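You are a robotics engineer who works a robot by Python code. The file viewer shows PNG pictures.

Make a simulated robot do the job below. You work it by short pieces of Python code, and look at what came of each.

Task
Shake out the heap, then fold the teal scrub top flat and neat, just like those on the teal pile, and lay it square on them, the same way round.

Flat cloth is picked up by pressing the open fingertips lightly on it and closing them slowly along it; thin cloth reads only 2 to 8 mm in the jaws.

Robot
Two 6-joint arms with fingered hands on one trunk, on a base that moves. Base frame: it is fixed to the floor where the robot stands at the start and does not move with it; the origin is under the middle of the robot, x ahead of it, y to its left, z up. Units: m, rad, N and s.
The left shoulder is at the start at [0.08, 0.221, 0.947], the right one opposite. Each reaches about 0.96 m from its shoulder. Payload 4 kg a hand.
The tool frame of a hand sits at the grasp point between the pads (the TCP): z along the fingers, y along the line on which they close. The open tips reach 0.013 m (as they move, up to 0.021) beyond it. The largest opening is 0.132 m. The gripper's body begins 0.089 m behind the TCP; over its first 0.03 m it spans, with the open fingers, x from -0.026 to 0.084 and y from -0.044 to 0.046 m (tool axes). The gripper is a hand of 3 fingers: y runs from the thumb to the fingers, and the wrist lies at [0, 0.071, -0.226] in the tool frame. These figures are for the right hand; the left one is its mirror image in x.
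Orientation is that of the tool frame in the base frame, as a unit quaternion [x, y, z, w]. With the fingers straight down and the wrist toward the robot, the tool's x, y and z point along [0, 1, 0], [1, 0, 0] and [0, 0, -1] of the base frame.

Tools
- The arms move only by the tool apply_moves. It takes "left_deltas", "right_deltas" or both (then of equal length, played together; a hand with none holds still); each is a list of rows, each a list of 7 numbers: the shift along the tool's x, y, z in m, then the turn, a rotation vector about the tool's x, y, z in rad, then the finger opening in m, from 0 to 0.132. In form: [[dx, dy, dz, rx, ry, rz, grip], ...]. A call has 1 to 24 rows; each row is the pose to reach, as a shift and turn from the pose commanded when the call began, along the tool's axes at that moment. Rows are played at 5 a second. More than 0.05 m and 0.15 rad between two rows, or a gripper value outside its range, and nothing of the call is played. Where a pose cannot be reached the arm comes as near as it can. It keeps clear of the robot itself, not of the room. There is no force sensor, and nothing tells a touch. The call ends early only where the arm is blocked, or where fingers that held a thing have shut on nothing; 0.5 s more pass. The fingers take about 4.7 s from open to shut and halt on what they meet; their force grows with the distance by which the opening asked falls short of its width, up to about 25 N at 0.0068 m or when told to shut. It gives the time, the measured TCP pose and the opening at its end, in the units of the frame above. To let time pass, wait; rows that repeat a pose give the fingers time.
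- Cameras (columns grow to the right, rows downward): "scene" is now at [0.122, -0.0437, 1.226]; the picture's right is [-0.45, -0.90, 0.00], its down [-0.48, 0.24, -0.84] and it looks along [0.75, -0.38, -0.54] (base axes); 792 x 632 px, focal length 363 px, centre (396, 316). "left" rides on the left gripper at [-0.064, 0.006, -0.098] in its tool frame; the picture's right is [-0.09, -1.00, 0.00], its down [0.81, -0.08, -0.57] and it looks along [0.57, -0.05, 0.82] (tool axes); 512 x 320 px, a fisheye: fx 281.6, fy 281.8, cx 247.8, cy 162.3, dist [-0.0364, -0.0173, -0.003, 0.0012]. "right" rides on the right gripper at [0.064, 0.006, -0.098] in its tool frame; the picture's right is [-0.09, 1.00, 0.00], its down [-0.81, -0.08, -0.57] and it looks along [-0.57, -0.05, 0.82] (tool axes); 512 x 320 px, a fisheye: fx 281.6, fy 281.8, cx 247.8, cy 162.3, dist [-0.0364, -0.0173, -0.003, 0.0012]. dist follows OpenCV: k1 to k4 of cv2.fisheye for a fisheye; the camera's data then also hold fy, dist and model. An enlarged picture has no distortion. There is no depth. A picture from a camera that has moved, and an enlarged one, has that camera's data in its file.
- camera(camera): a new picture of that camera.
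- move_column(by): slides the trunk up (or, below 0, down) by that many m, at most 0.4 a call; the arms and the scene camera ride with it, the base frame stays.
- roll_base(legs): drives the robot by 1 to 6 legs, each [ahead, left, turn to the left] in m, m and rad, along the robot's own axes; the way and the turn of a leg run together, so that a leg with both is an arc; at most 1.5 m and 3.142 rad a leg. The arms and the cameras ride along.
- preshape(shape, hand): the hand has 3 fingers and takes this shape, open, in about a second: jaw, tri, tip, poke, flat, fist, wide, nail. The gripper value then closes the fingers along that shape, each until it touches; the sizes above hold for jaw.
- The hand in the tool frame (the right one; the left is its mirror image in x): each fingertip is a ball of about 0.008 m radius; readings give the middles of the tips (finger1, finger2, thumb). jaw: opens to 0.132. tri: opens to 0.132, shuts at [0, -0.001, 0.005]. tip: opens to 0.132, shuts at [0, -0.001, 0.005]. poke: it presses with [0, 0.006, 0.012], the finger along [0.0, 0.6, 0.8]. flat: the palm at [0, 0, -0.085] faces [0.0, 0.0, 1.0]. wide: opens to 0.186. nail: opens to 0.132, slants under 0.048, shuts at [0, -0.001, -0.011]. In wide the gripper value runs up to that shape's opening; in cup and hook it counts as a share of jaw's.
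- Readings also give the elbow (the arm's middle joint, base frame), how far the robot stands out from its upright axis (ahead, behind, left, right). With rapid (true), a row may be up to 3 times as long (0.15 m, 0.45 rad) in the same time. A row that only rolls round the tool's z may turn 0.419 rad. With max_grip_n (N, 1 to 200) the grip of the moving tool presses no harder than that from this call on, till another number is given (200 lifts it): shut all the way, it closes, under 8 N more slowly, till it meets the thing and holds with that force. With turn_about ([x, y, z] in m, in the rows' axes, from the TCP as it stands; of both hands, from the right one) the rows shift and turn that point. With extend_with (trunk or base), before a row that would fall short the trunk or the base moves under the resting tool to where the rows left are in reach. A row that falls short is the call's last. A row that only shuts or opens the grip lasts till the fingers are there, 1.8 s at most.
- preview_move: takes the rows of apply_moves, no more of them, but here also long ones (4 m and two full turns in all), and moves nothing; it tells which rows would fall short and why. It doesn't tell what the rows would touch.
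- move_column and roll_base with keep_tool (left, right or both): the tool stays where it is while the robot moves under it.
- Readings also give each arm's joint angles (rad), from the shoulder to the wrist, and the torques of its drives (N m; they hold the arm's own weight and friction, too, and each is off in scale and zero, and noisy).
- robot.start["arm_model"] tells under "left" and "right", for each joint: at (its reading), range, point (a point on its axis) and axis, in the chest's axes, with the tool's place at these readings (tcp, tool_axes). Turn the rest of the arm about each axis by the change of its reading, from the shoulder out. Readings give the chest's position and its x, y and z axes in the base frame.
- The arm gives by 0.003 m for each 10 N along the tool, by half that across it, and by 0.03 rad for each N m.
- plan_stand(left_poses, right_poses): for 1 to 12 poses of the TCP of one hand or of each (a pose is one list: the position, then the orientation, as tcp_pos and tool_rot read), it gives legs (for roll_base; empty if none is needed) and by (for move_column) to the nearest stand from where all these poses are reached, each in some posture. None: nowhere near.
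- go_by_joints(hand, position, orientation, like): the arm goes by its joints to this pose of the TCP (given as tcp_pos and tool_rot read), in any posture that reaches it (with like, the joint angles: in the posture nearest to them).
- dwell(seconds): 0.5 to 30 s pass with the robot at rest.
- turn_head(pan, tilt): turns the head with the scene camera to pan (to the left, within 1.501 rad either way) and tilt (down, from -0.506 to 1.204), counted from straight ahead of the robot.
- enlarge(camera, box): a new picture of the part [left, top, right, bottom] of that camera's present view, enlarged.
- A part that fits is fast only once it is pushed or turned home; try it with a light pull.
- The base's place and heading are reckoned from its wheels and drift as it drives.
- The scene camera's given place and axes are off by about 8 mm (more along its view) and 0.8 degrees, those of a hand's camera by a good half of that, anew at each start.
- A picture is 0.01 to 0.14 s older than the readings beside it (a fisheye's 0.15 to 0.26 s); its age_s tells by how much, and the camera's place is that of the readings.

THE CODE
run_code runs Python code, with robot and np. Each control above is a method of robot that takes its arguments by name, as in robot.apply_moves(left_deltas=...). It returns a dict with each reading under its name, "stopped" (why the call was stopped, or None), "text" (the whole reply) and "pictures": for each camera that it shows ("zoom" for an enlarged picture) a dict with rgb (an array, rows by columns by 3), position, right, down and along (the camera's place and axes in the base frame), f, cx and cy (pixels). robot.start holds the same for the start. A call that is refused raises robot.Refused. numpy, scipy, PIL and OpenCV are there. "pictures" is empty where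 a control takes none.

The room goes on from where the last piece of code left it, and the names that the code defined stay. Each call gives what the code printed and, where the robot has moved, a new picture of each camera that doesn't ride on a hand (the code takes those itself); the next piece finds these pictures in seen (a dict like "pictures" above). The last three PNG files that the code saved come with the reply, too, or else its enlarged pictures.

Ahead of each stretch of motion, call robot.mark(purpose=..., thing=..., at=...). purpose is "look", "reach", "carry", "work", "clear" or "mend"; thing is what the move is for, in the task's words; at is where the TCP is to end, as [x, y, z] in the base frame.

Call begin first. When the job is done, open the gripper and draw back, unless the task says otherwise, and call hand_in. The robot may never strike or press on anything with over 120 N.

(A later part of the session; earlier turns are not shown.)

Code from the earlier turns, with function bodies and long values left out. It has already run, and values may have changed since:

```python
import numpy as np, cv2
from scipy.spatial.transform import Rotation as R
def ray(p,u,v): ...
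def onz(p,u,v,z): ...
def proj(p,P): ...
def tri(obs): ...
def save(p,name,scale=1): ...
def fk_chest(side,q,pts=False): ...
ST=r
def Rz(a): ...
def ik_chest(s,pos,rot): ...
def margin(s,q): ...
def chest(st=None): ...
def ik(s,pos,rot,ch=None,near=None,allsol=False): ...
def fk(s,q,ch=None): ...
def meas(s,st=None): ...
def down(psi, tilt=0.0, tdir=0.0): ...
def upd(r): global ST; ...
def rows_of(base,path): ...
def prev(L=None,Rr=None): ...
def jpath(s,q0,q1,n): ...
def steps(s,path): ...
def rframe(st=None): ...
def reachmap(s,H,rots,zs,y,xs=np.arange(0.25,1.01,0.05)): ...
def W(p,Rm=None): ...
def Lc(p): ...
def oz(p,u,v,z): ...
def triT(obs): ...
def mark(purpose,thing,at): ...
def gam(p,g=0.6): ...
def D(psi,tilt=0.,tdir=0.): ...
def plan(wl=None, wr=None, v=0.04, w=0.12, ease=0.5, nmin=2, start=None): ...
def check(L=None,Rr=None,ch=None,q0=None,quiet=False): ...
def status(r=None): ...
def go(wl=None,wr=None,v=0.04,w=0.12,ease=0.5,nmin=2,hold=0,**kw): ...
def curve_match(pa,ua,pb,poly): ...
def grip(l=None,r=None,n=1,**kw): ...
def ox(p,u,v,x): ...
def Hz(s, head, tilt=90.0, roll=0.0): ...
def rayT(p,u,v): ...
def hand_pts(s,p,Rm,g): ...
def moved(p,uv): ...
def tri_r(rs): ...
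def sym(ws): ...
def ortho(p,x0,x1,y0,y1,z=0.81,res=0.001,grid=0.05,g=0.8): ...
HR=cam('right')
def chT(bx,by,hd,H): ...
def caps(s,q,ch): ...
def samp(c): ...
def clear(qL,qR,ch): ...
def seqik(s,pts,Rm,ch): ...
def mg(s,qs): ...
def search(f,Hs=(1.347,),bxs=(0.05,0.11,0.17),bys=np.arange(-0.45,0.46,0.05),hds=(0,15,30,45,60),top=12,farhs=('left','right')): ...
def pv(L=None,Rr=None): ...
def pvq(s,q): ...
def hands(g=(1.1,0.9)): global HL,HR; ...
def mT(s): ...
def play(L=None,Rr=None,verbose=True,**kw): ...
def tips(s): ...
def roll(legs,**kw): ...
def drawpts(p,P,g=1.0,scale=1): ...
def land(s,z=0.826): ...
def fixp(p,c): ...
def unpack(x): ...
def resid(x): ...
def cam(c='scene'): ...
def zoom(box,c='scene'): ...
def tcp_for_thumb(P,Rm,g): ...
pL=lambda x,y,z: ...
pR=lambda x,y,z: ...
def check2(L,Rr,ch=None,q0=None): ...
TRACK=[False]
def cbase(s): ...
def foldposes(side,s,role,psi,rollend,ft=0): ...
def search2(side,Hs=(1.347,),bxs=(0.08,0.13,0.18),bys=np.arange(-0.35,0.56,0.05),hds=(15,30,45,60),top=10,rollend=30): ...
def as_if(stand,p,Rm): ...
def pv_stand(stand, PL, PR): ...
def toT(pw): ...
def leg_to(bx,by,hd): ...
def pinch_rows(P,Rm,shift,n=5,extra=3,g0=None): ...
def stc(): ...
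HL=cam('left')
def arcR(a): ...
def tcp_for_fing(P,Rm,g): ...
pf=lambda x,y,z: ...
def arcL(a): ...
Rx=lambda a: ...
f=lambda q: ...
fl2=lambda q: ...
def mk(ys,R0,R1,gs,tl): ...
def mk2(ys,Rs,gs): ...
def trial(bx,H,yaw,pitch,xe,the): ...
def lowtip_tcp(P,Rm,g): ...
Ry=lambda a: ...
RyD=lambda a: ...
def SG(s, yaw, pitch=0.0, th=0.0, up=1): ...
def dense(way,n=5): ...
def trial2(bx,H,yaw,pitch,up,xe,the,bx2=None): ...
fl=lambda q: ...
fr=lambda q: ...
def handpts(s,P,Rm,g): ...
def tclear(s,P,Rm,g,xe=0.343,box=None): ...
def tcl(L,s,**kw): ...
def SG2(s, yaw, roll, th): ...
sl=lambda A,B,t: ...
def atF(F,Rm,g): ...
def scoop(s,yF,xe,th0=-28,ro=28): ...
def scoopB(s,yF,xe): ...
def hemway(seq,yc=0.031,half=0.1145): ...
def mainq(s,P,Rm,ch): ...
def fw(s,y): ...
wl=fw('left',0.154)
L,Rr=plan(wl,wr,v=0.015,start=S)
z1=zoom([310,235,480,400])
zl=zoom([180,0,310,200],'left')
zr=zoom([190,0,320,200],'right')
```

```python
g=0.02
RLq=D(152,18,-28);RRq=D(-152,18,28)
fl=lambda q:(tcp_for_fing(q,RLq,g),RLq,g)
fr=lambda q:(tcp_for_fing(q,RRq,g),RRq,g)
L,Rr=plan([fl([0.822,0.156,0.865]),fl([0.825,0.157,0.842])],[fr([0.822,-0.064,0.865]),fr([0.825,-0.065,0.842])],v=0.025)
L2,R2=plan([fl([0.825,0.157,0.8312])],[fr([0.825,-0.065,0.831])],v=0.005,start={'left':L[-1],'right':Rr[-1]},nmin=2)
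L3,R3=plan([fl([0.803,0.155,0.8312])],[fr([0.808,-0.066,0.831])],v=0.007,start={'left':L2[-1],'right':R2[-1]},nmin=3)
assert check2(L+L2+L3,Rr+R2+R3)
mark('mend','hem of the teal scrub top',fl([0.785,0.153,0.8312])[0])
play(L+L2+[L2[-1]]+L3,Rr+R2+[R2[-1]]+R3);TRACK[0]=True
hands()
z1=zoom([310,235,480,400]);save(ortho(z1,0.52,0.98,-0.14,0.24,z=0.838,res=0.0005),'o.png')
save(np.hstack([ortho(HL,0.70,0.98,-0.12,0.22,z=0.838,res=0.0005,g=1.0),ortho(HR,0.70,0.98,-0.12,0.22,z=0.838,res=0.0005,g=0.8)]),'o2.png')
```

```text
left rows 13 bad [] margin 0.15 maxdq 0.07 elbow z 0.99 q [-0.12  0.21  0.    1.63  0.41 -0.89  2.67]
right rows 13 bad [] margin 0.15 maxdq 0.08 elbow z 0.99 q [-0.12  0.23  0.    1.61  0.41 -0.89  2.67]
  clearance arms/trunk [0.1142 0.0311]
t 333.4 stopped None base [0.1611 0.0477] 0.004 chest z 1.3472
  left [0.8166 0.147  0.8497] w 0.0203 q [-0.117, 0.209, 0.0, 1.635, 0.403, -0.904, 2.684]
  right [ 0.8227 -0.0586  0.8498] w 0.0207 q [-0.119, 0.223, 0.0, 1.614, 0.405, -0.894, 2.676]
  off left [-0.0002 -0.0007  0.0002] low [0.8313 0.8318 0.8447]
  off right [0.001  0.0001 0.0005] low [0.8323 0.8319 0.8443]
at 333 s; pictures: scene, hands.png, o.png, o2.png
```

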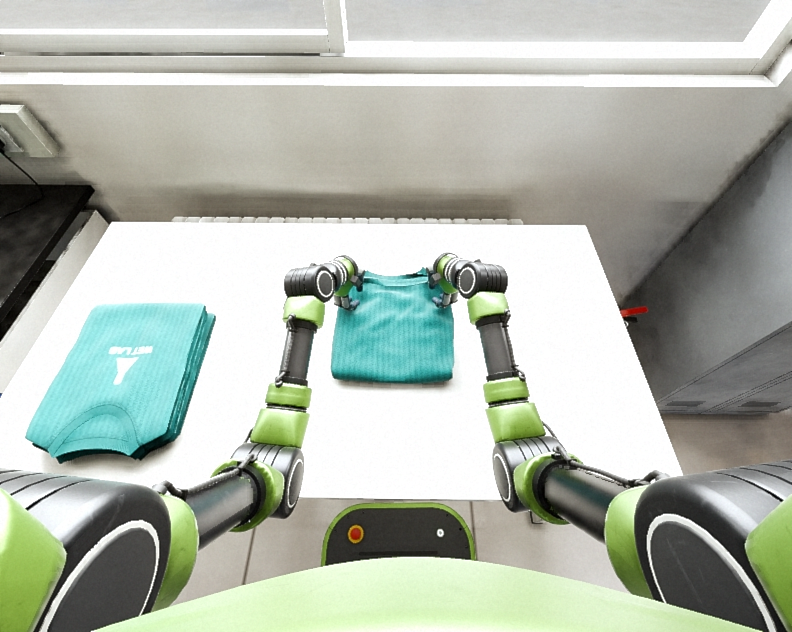

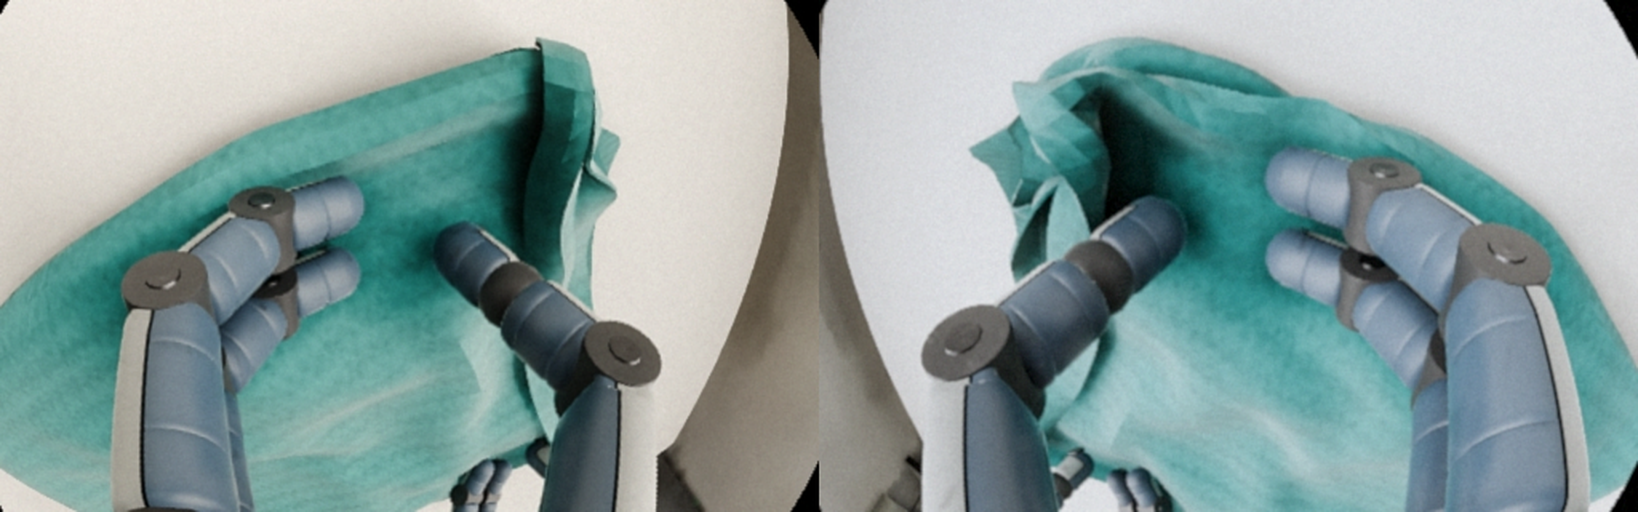

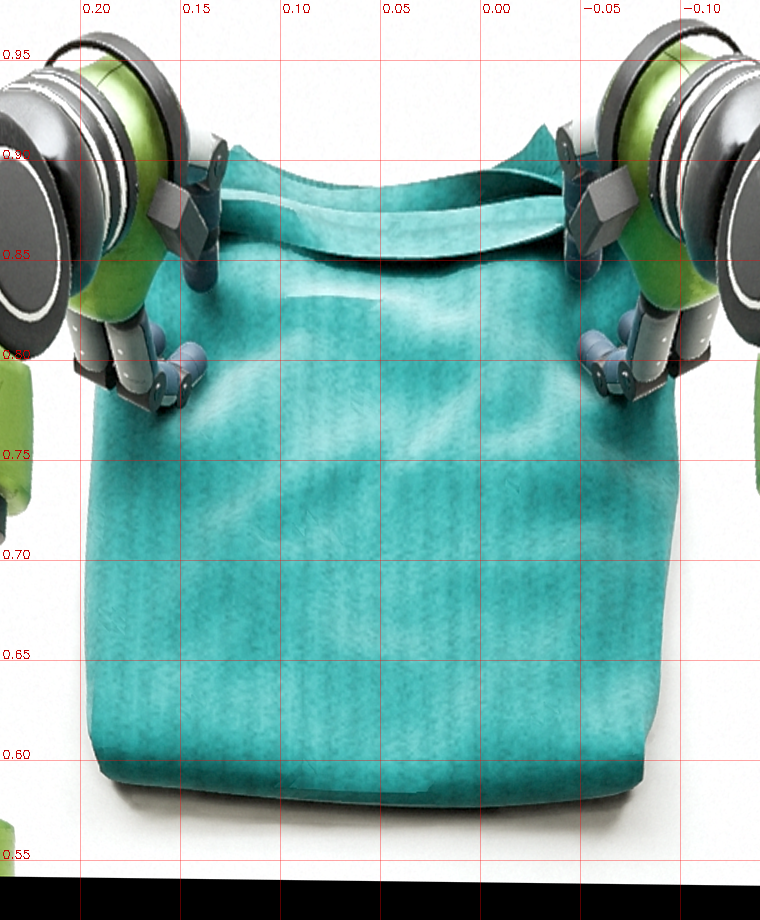

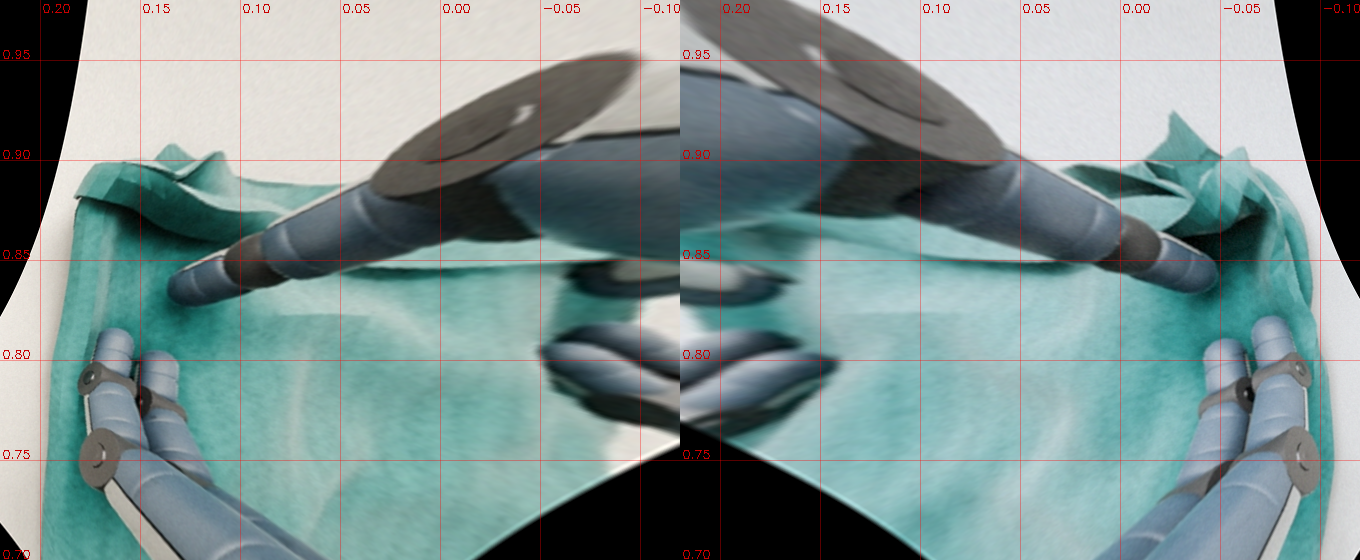

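```python
S=stc();pl,pr=Lc(S['left'][0]),Lc(S['right'][0])
RLh=D(158,8,-22);RRh=D(-158,8,22);g=0.04
wl=[(pl+[0,0.002,0.018],sl(RLq,RLh,0.2),0.026),([0.85,0.158,0.888],sl(RLq,RLh,0.8),0.036),([0.871,0.159,0.882],RLh,g),([0.871,0.159,0.858],RLh,g)]
wr=[(pr+[0,-0.002,0.018],sl(RRq,RRh,0.2),0.026),([0.852,-0.066,0.888],sl(RRq,RRh,0.8),0.036),([0.873,-0.067,0.882],RRh,g),([0.873,-0.067,0.858],RRh,g)]
L,Rr=plan(wl,wr,v=0.018,start=S)
assert check2(L,Rr)
mark('mend','hem corners of the teal scrub top',wl[-1][0])
play(L,Rr);TRACK[0]=False
zl=zoom([150,20,370,220],'left');zr=zoom([140,20,360,220],'right')
save(np.hstack([gam(zl,0.9),gam(zr,0.7)]),'zz.png',1.5)
z1=zoom([320,240,470,340]);save(gam(z1,0.8),'z1.png',1.4)
print(tips('left'),tips('right'))
```

```text
left rows 8 bad [] margin 0.14 maxdq 0.09 elbow z 0.99 q [-0.13  0.45  0.    1.36  0.23 -1.    2.84]
right rows 8 bad [] margin 0.14 maxdq 0.09 elbow z 0.99 q [-0.13  0.46  0.    1.35  0.22 -0.99  2.85]
  clearance arms/trunk [0.1161 0.0316]
t 336.3 stopped None base [0.161  0.0477] 0.004 chest z 1.3472
  left [0.8709 0.1587 0.8578] w 0.0402 q [-0.129, 0.445, 0.0, 1.377, 0.218, -1.012, 2.857]
  right [ 0.874  -0.0674  0.8585] w 0.0398 q [-0.134, 0.45, 0.0, 1.37, 0.216, -1.0, 2.854]
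  off left [-0.0001 -0.0003 -0.0002] low [0.8409 0.8404 0.8497]
  off right [ 0.001  -0.0004  0.0005] low [0.8413 0.8415 0.8511]
[[0.8507 0.1789 0.8489]
 [0.8409 0.1572 0.8484]
 [0.8977 0.148  0.8577]] [[ 0.8534 -0.0885  0.8493]
 [ 0.8444 -0.066   0.8495]
 [ 0.9001 -0.056   0.8591]]
at 336 s; pictures: scene, zz.png, z1.png
```

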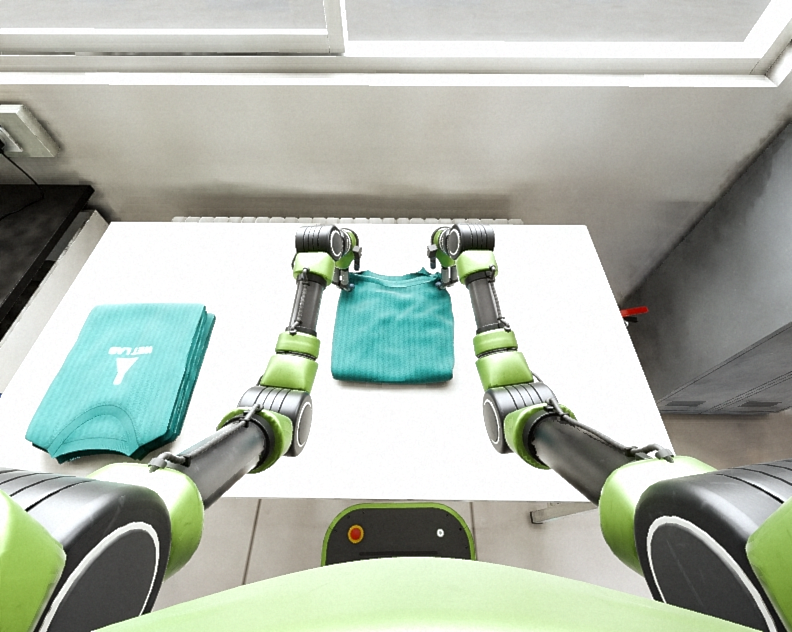

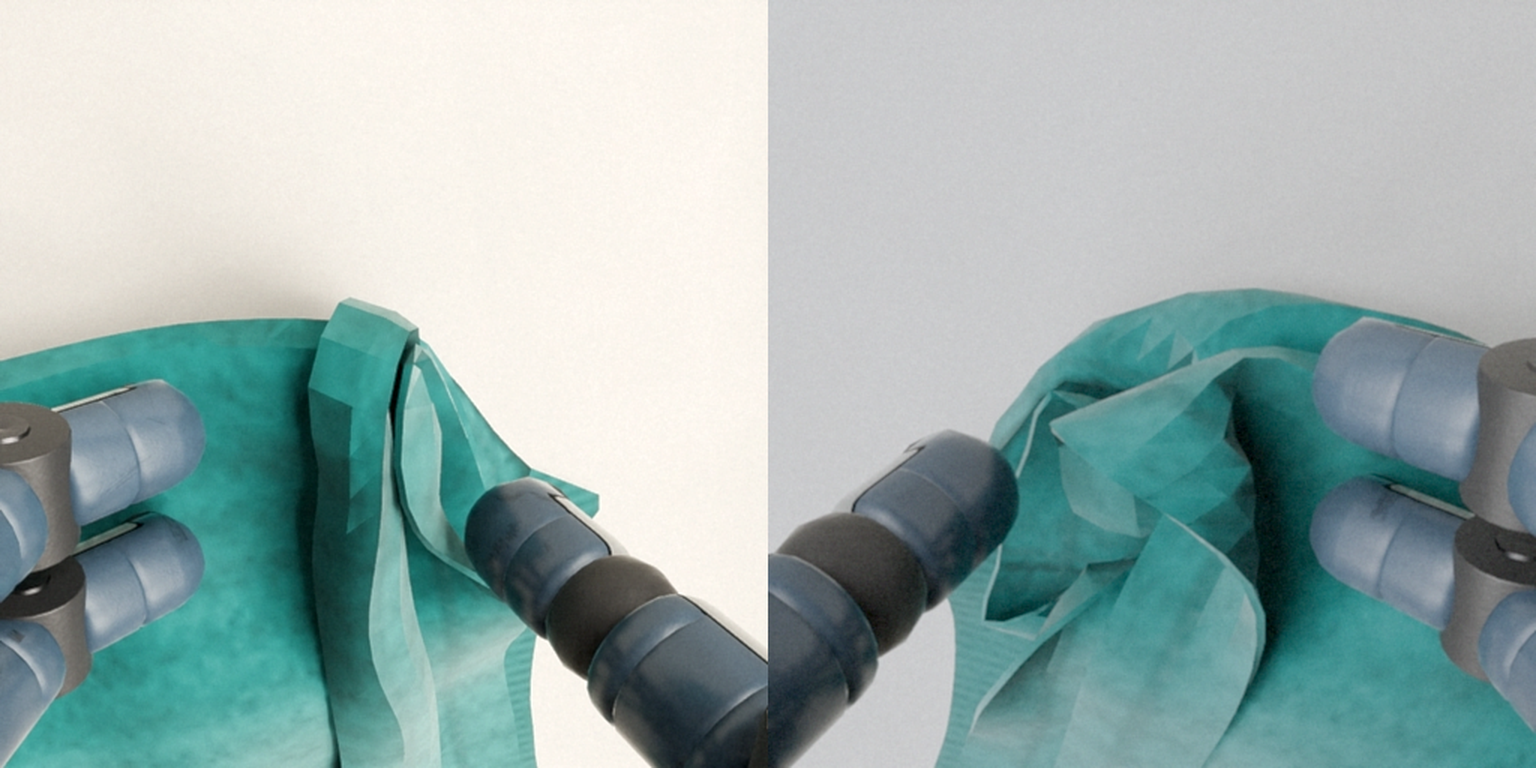

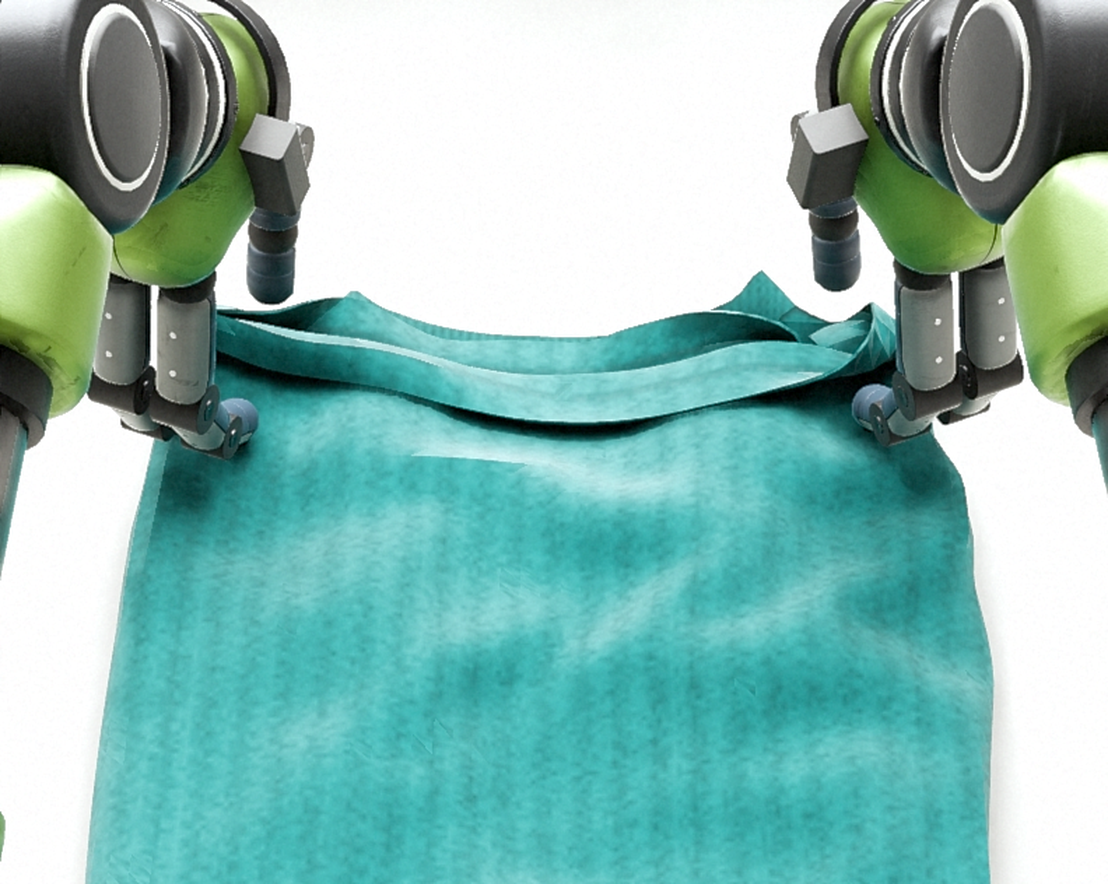

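```python
L=pinch_rows([0.871,0.159,0.857],RLh,[0.008,0,0],n=5,extra=4);Rr=pinch_rows([0.873,-0.067,0.857],RRh,[0.004,0,0],n=5,extra=4)
assert check2(L,Rr)
play(L,Rr);TRACK[0]=True
print(np.array(ST['left_fingertips']),np.array(ST['right_fingertips']))
zl=zoom([150,20,370,220],'left');zr=zoom([140,20,360,220],'right')
save(np.hstack([gam(zl,0.9),gam(zr,0.7)]),'zz.png',1.5)
z1=zoom([320,240,470,340]);save(gam(z1,0.8),'z1.png',1.4)
```

```text
left rows 9 bad [] margin 0.16 maxdq 0.02 elbow z 1.03 q [-0.12  0.47  0.    1.33  0.23 -0.98  2.84]
right rows 9 bad [] margin 0.16 maxdq 0.02 elbow z 1.03 q [-0.13  0.47  0.    1.33  0.23 -0.98  2.84]
  clearance arms/trunk [0.1289 0.0489]
t 338.6 stopped None base [0.161  0.0477] 0.004 chest z 1.3472
  left [0.8791 0.1587 0.8572] w 0.0 q [-0.126, 0.464, 0.0, 1.344, 0.23, -0.993, 2.838]
  right [ 0.8769 -0.0675  0.8565] w 0.0 q [-0.133, 0.464, 0.0, 1.344, 0.218, -0.998, 2.852]
  off left [ 0.0001 -0.0003  0.0002] low [0.8416 0.8422 0.8458]
  off right [-0.0001 -0.0005 -0.0005] low [0.8417 0.8421 0.8445]
[[-0.0123  0.0081  0.0065]
 [ 0.0124  0.0051  0.0063]
 [ 0.0004 -0.0071  0.0044]] [[ 0.0122  0.0056  0.0061]
 [-0.0119  0.0043  0.0059]
 [ 0.0001 -0.0046  0.0047]]
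at 340 s; pictures: scene, zz.png, z1.png
```

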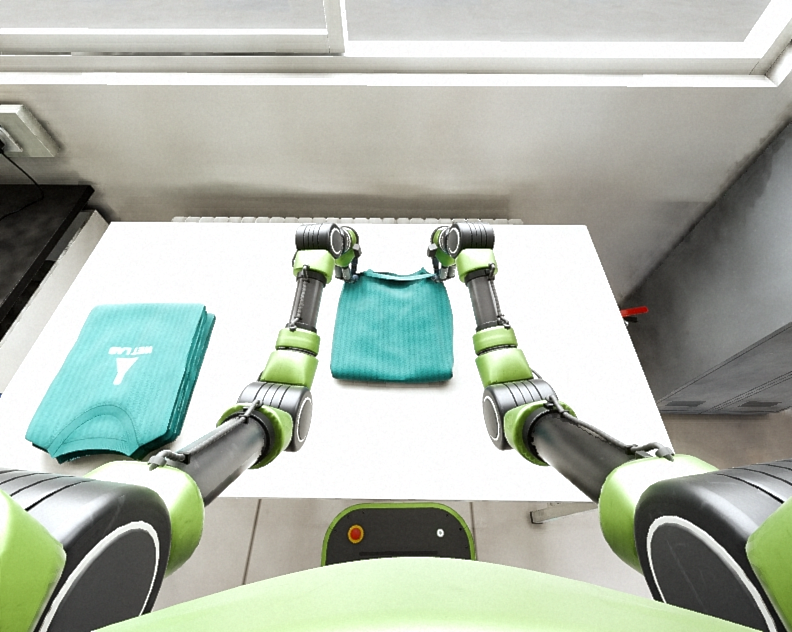

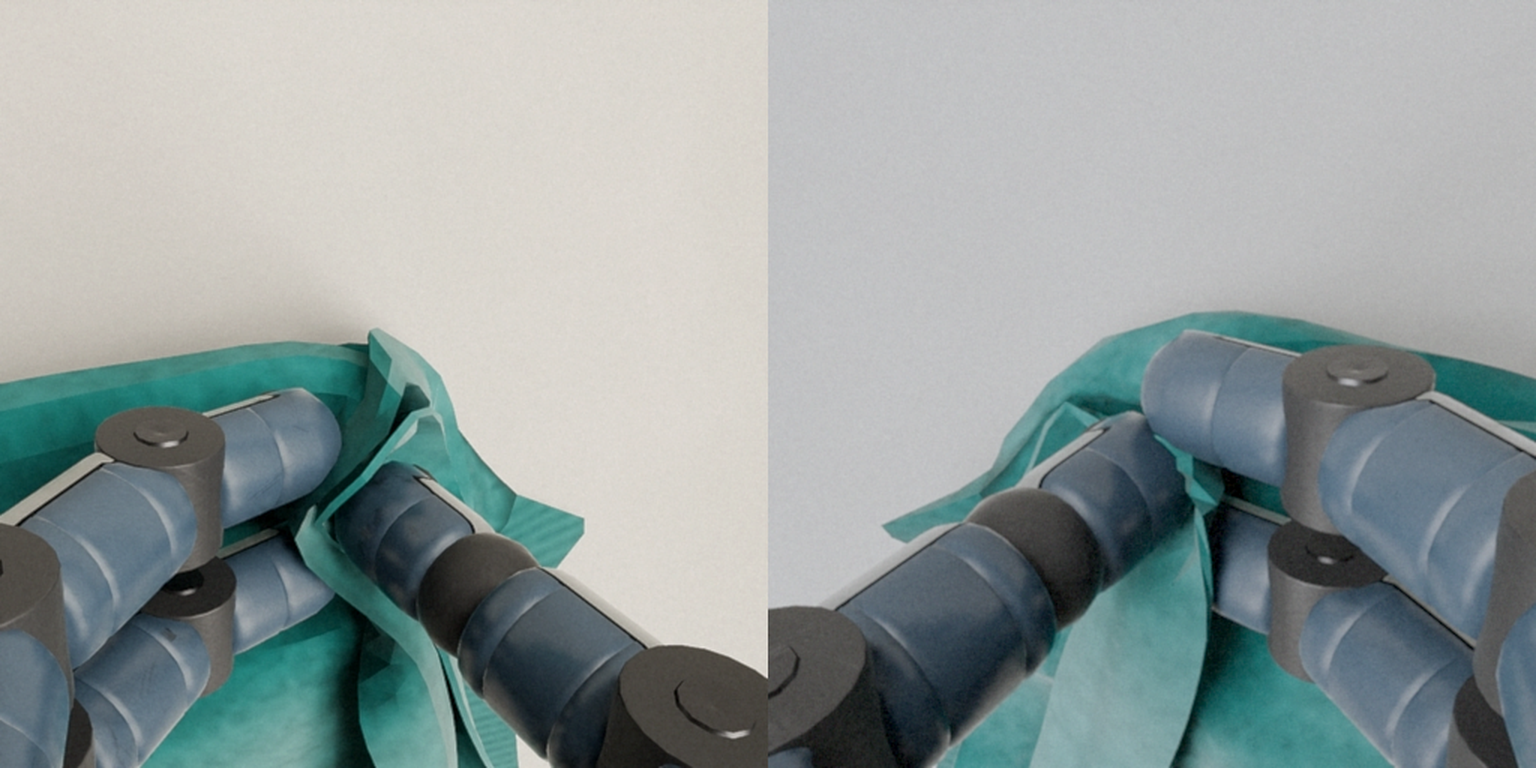

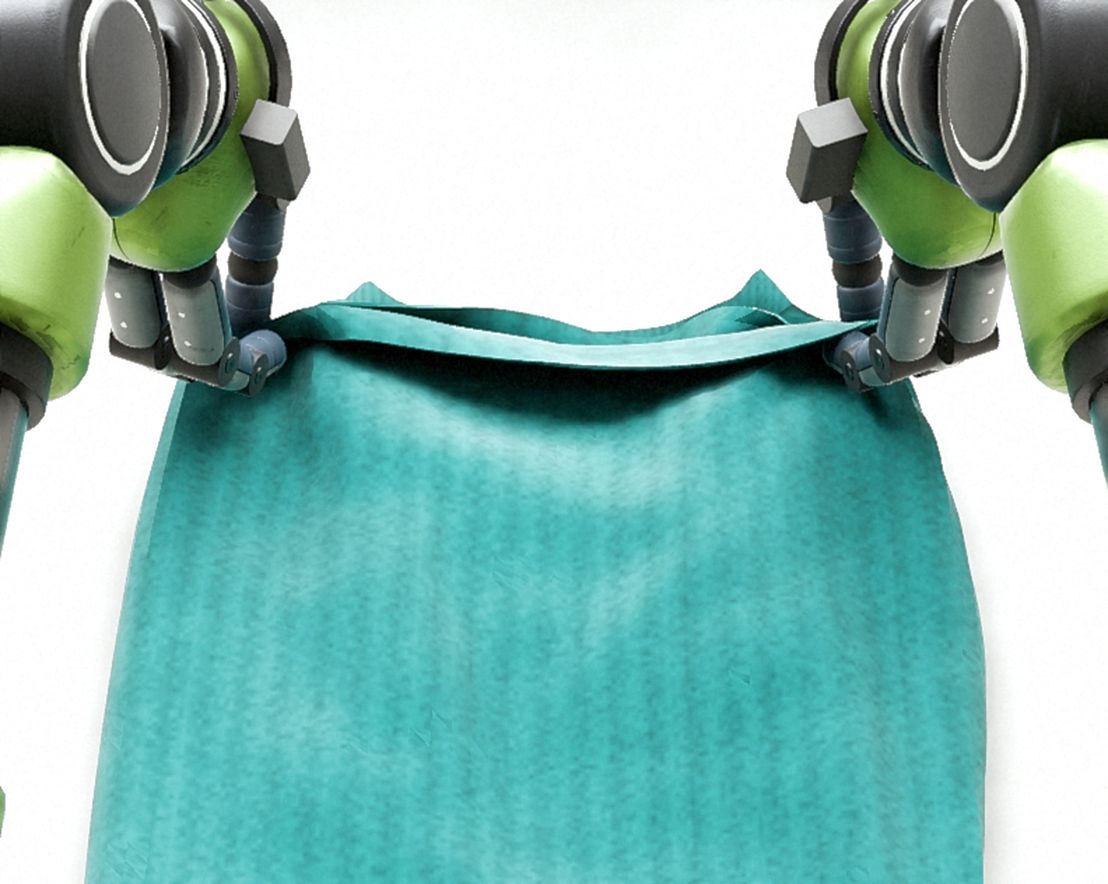

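```python
wl=[([0.868,0.158,0.868],RLh,0.0),([0.846,0.157,0.868],RLh,0.0),([0.838,0.157,0.859],RLh,0.0)]
wr=[([0.868,-0.070,0.868],RRh,0.0),([0.848,-0.073,0.868],RRh,0.0),([0.841,-0.074,0.859],RRh,0.0)]
L,Rr=plan(wl,wr,v=0.01,start=stc())
assert check2(L,Rr)
mark('mend','hem of the teal scrub top',wl[-1][0])
play(L,Rr)
hands()
z1=zoom([310,235,480,400]);save(ortho(z1,0.52,0.98,-0.14,0.24,z=0.838,res=0.0005),'o.png')
save(np.hstack([ortho(HL,0.70,0.98,-0.12,0.22,z=0.83,res=0.0005,g=1.0),ortho(HR,0.70,0.98,-0.12,0.22,z=0.83,res=0.0005,g=0.8)]),'o2.png')
```

```text
left rows 6 bad [] margin 0.13 maxdq 0.04 elbow z 1.01 q [-0.14  0.36  0.    1.51  0.21 -1.05  2.87]
right rows 6 bad [] margin 0.14 maxdq 0.04 elbow z 1.01 q [-0.13  0.37  0.    1.5   0.22 -1.04  2.86]
  clearance arms/trunk [0.1298 0.0395]
t 341.3 stopped None base [0.161  0.0477] 0.004 chest z 1.3472
  left [0.8381 0.1568 0.8598] w 0.0 q [-0.14, 0.353, 0.0, 1.522, 0.209, -1.056, 2.869]
  right [ 0.8411 -0.0744  0.8589] w 0.0 q [-0.129, 0.363, 0.0, 1.506, 0.215, -1.059, 2.864]
  off left [ 0.0001 -0.0002  0.0008] low [0.8442 0.8448 0.8478]
  off right [ 0.0001 -0.0004 -0.0001] low [0.8441 0.8445 0.846 ]
at 341 s; pictures: scene, hands.png, o.png, o2.png
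```

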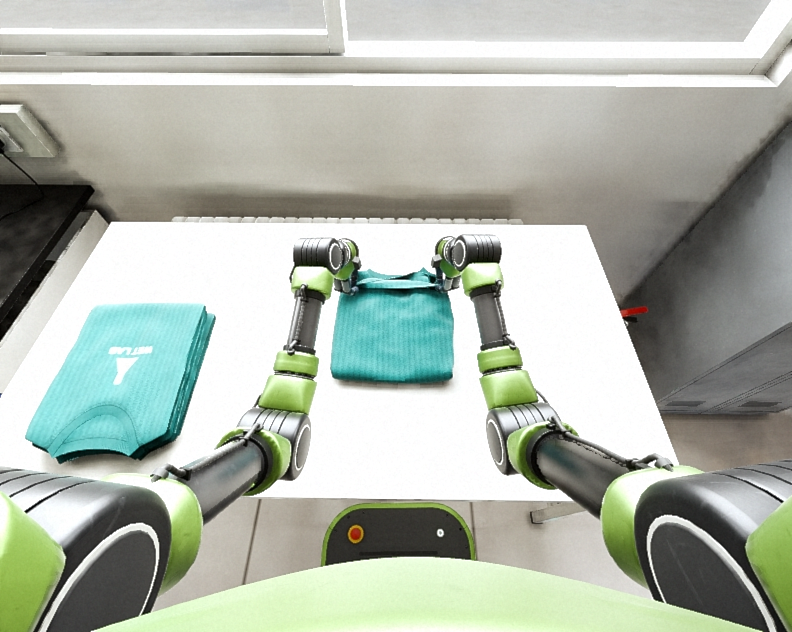

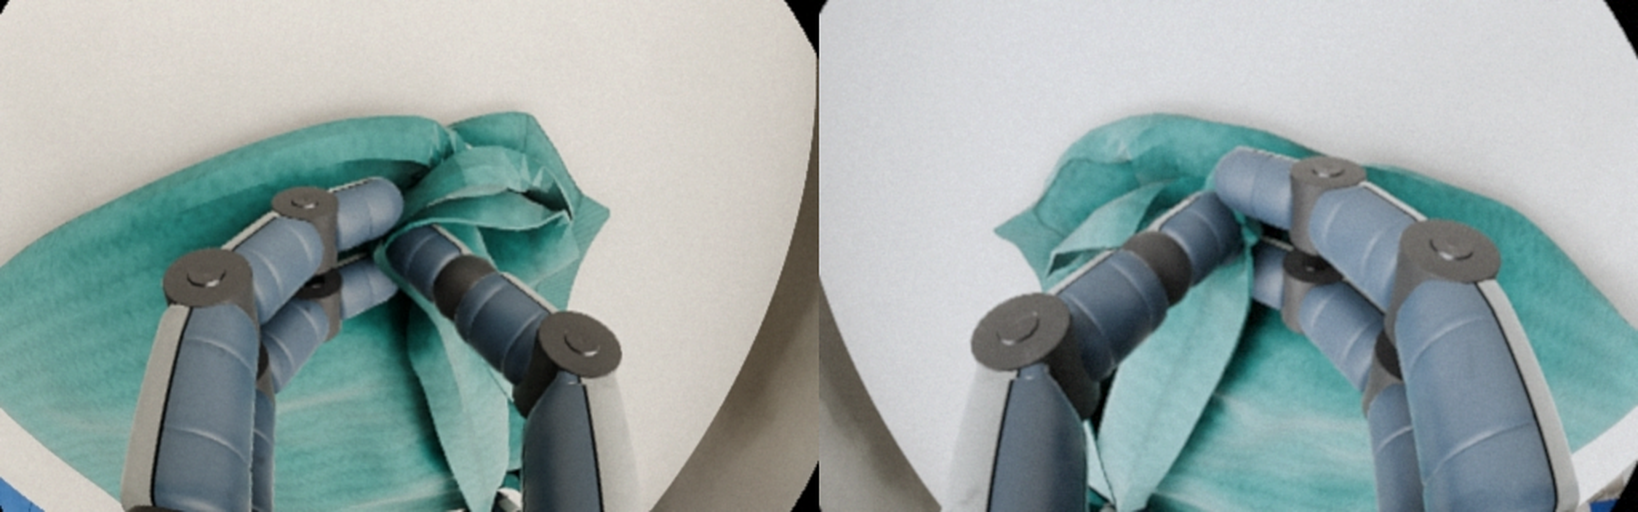

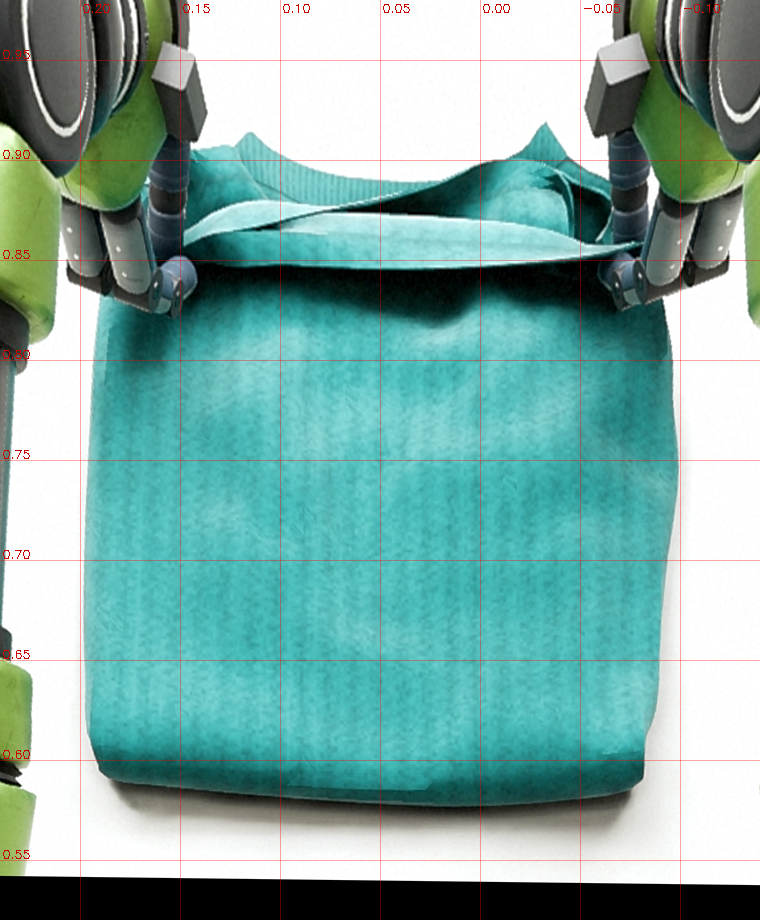

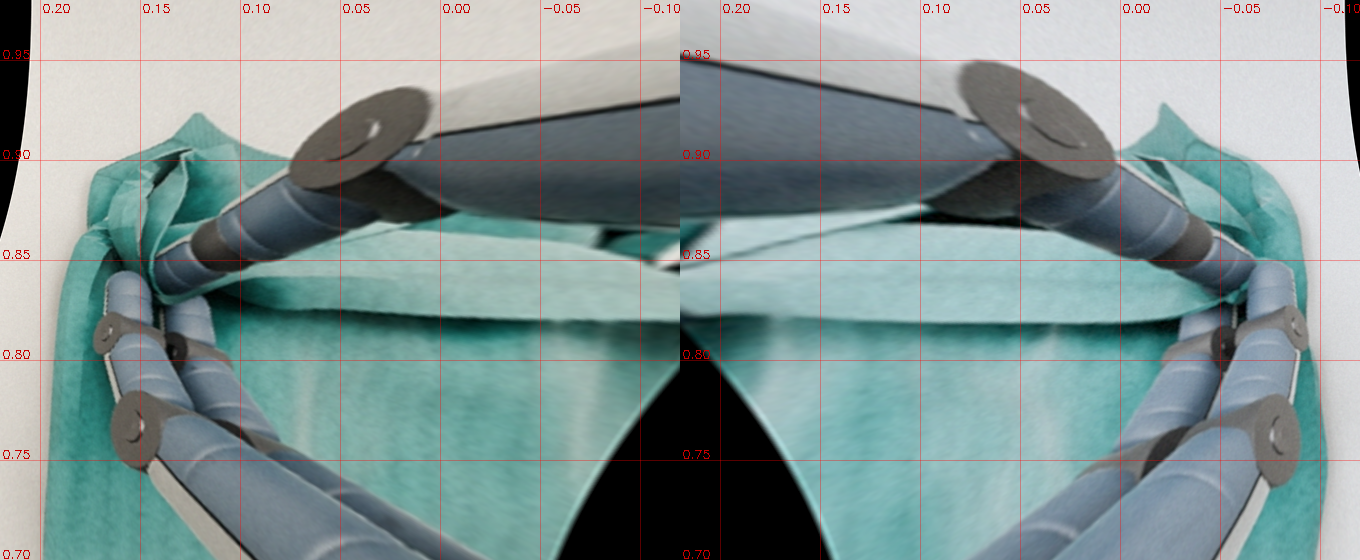

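```python
def hw(seq,yl=0.157,yr=-0.074):
    wl=[([x,yl,z],SG2('left',ya,ro,th),0.0) for x,z,th,ro,ya in seq]
    wr=[([x,yr,z],SG2('right',ya,ro,th),0.0) for x,z,th,ro,ya in seq]
    return wl,wr
print([ (ya,ro,th,round(float(np.degrees(R.from_matrix(SG2('left',ya,ro,th).T@RLh).magnitude())))) for ya,ro,th in ((0,22,82),(15,22,75),(25,22,70),(40,22,50),(50,22,42))])
seq=[(0.815,0.915,72,23,15),(0.72,1.005,54,24,30),(0.64,1.075,44,24,42),(0.612,1.10,40,24,46)]
wl,wr=hw(seq)
L,Rr=plan(wl,wr,v=0.028,start=stc())
print(len(L),check2(L,Rr))
```

```text
[(0, 22, 82, 3), (15, 22, 75, 11), (25, 22, 70, 20), (40, 22, 50, 38), (50, 22, 42, 48)]
left rows 13 bad [] margin 0.06 maxdq 0.11 elbow z 0.97 q [ 0.27 -0.09  0.    2.51  1.2  -1.34  2.72]
right rows 13 bad [] margin 0.06 maxdq 0.11 elbow z 0.97 q [ 0.29 -0.08  0.    2.5   1.22 -1.35  2.72]
  clearance arms/trunk [0.137  0.0169]
13 True
at 341 s; pictures: none, as the robot has not moved
```

```python
mark('mend','half fold of the teal scrub top',[0.53,0.157,1.10])
play(L,Rr)
print(np.array(ST['left_fingertips']),np.array(ST['right_fingertips']))
roll([[-0.08,0,0]]);TRACK[0]=False
hands();p=cam('scene')
z1=zoom([290,230,500,405]);save(gam(z1,0.7),'z1.png',1.2)
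save(ortho(p,0.45,1.05,-0.2,0.32,z=0.83,res=0.0008),'o.png')
```

```text
t 344.4 stopped None base [0.161  0.0477] 0.004 chest z 1.3472
  left [0.6108 0.1577 1.0996] w 0.0 q [0.274, -0.094, 0.0, 2.512, 1.208, -1.342, 2.719]
  right [ 0.6124 -0.074   1.1   ] w 0.0 q [0.288, -0.082, 0.0, 2.505, 1.215, -1.358, 2.724]
  off left [-0.0012  0.0007 -0.0004] low [1.0791 1.0868 1.0924]
  off right [ 0.0004 -0.      0.    ] low [1.081  1.0896 1.0918]
[[-0.012   0.0074  0.0066]
 [ 0.0124  0.0051  0.0063]
 [-0.0002 -0.0058  0.0049]] [[ 0.0122  0.0056  0.0061]
 [-0.0122  0.0031  0.0049]
 [-0.0003 -0.0036  0.0042]]
t 346.3 stopped None base [0.0844 0.0438] -0.005 chest z 1.3472
  left [0.5312 0.1573 1.0989] w 0.0 q [0.276, -0.093, 0.0, 2.51, 1.208, -1.344, 2.719]
  right [ 0.5328 -0.0744  1.0993] w 0.0 q [0.288, -0.08, 0.0, 2.501, 1.215, -1.358, 2.724]
at 347 s; pictures: scene, hands.png, z1.png, o.png
```

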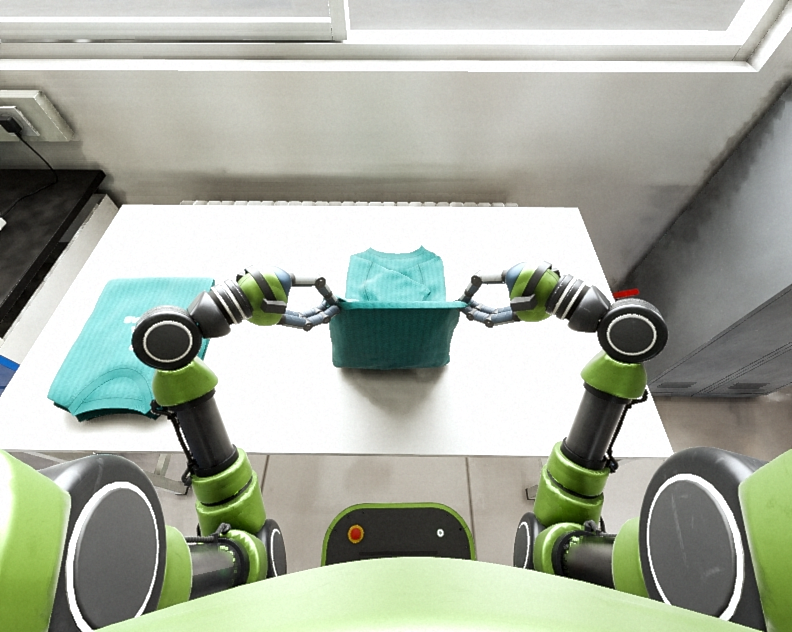

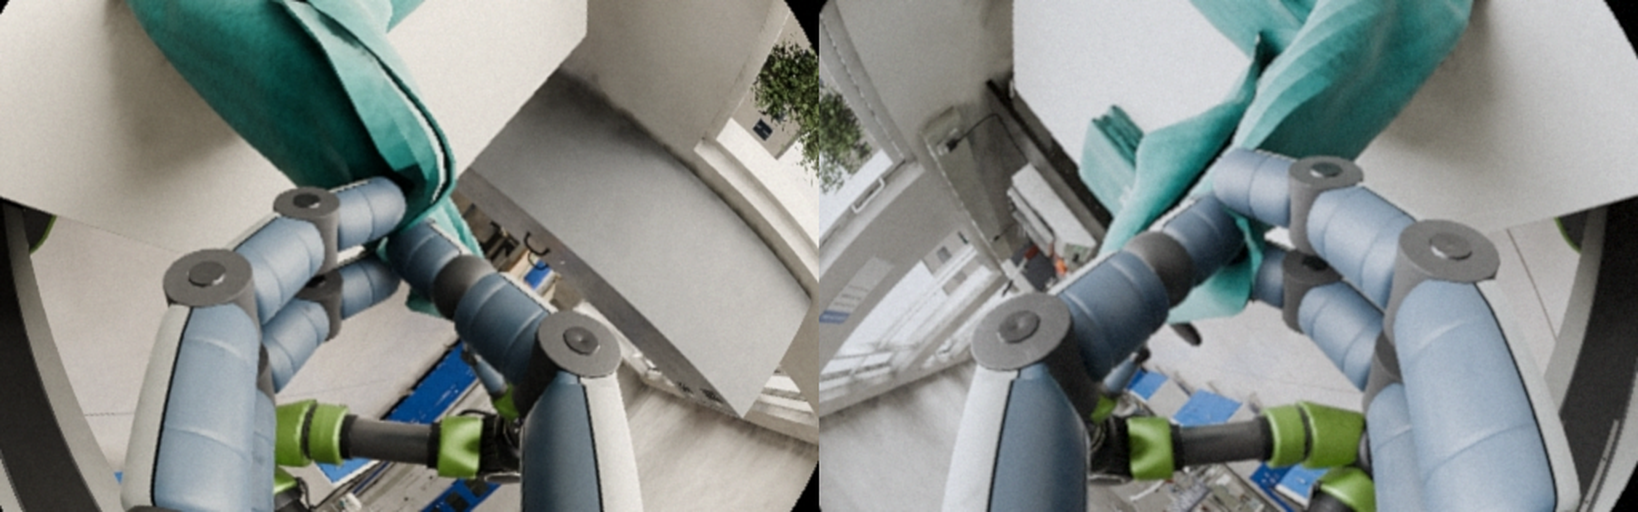

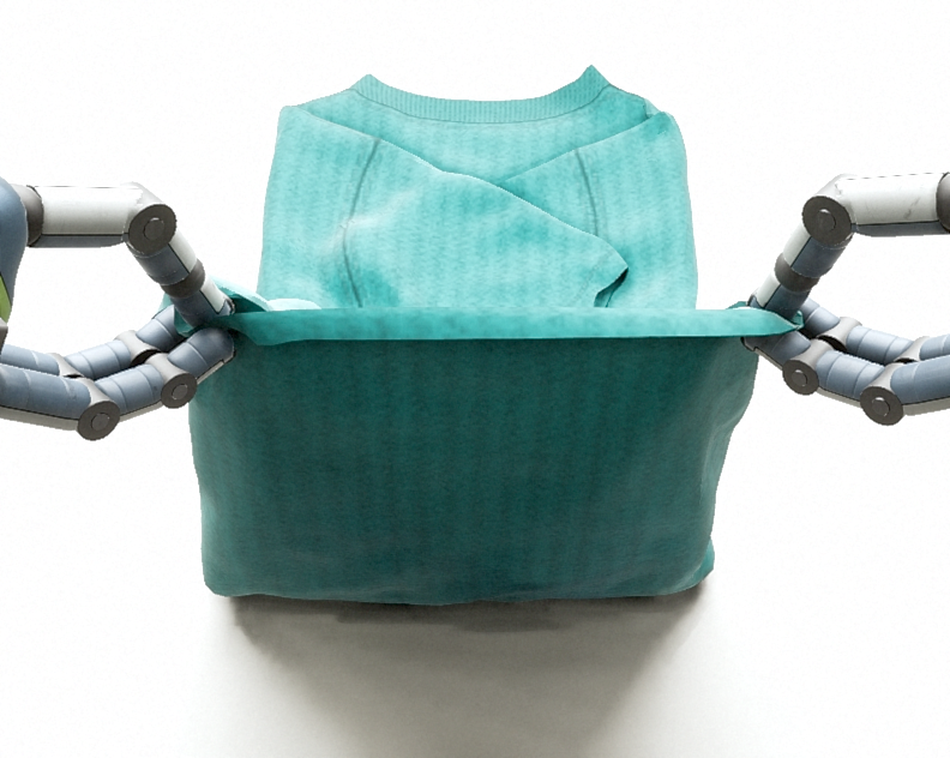

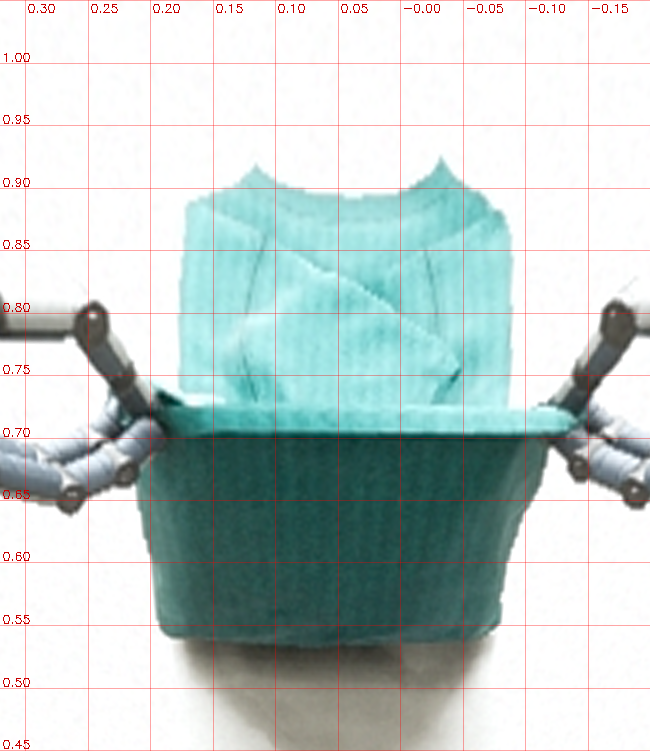

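```python
zl=zoom([60,0,340,200],'left');zr=zoom([150,0,430,200],'right')
save(np.hstack([gam(zl,0.8),gam(zr,0.65)]),'zz.png',1.6)
```

```text
at 347 s; pictures: zz.png
```

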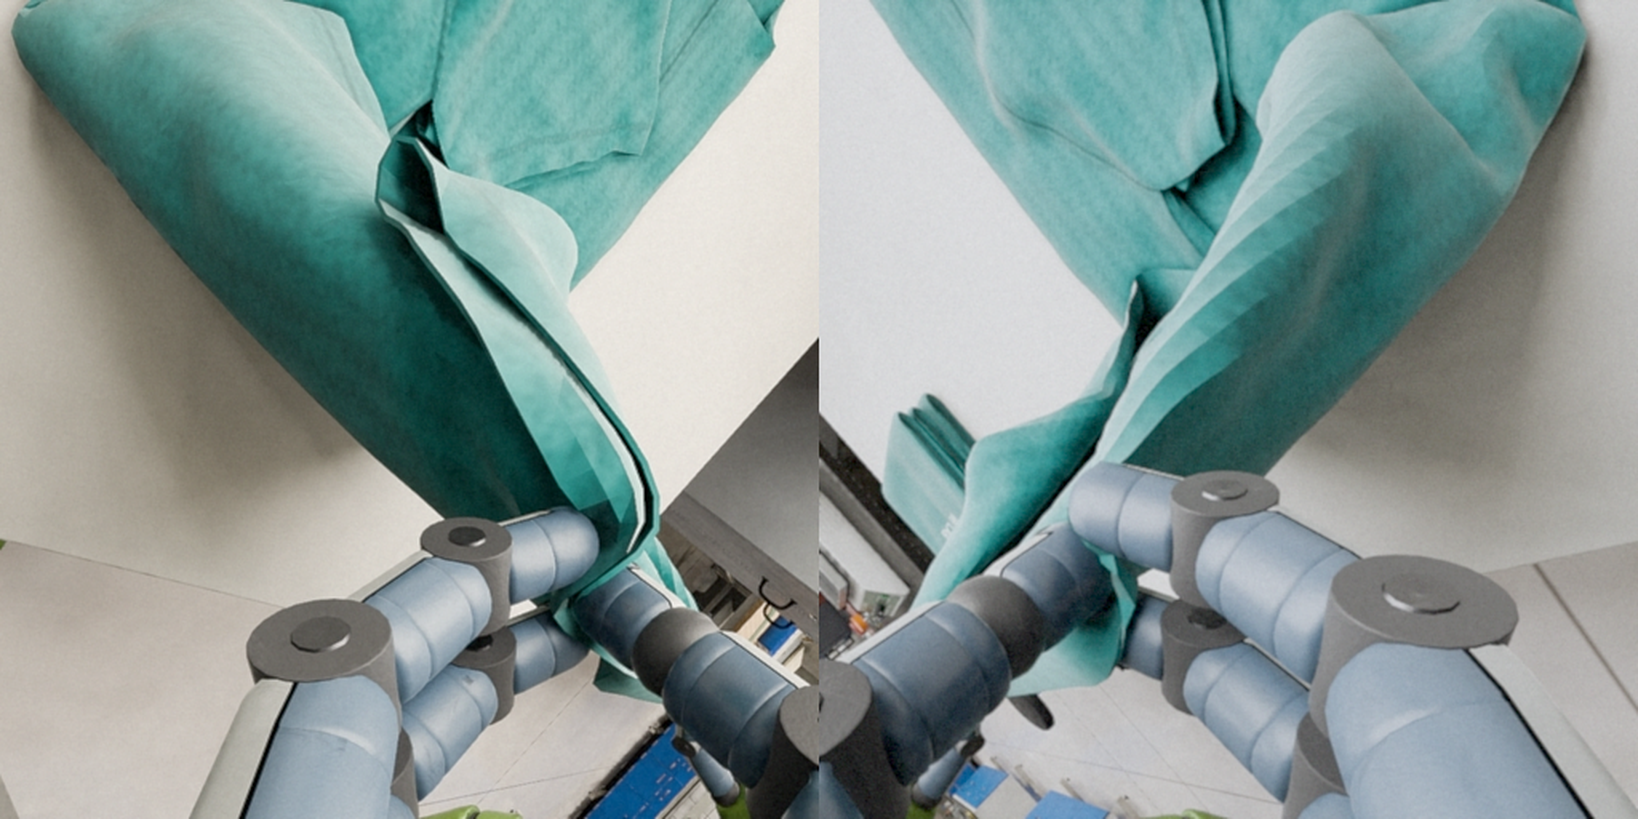

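```python
k=1.6
print(triT([(zl,400/k,140/k),(zr,(1136-819)/k,283/k)]))
print(triT([(zl,570/k,225/k),(zr,(975-819)/k,440/k)]))
print(Lc(zl['position']),Lc(zr['position']))
for uv in ((400,140),(380,205),(570,225),(655,500)):
    print(uv,[np.round(oz(zl,uv[0]/k,uv[1]/k,z),3).tolist() for z in (1.06,1.02,0.99)])
for uv in ((1136,283),(975,440),(1200,270),(1330,15),(1510,190)):
    print(uv,[np.round(oz(zr,(uv[0]-819)/k,uv[1]/k,z),3).tolist() for z in (1.06,1.0,0.92,0.86)])
```

```text
(array([0.6202, 0.1006, 0.8678]), array([0.0029, 0.0029]))
(array([0.61  , 0.1293, 1.002 ]), array([0.0008, 0.0008]))
[0.5414 0.2735 1.1475] [ 0.5408 -0.1803  1.1511]
(400, 140) [[0.565, 0.22, 1.06], [0.576, 0.195, 1.02], [0.584, 0.176, 0.99]]
(380, 205) [[0.557, 0.217, 1.06], [0.565, 0.191, 1.02], [0.57, 0.171, 0.99]]
(570, 225) [[0.582, 0.187, 1.06], [0.601, 0.147, 1.02], [0.615, 0.118, 0.99]]
(655, 500) [[0.566, 0.077, 1.06], [0.578, -0.013, 1.02], [0.587, -0.081, 0.99]]
(1136, 283) [[0.567, -0.09, 1.06], [0.585, -0.03, 1.0], [0.608, 0.049, 0.92], [0.625, 0.109, 0.86]]
(975, 440) [[0.584, 0.009, 1.06], [0.612, 0.134, 1.0], [0.649, 0.301, 0.92], [0.678, 0.426, 0.86]]
(1200, 270) [[0.559, -0.103, 1.06], [0.571, -0.052, 1.0], [0.587, 0.016, 0.92], [0.6, 0.067, 0.86]]
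(1330, 15) [[0.566, -0.138, 1.06], [0.582, -0.11, 1.0], [0.604, -0.073, 0.92], [0.621, -0.045, 0.86]]
(1510, 190) [[0.537, -0.143, 1.06], [0.534, -0.118, 1.0], [0.53, -0.084, 0.92], [0.528, -0.06, 0.86]]
at 347 s; pictures: none, as the robot has not moved
```

```python
wl=[([0.533,0.112,1.108],Rz(np.radians(-18))@SG2('left',46,24,40),0.0)]
wr=[([0.533,-0.046,1.108],Rz(np.radians(6))@SG2('right',46,24,40),0.0)]
L,Rr=plan(wl,wr,v=0.015)
print(len(L),check2(L,Rr))
```

```text
left rows 4 bad [] margin 0.09 maxdq 0.05 elbow z 9.00 q [ 0.17  0.07  0.    2.35  1.37 -1.47  2.69]
right rows 4 bad [] margin 0.08 maxdq 0.02 elbow z 9.00 q [ 0.21 -0.02  0.    2.47  1.23 -1.37  2.74]
  clearance arms/trunk [0.1001 0.0195]
4 True
at 347 s; pictures: none, as the robot has not moved
```

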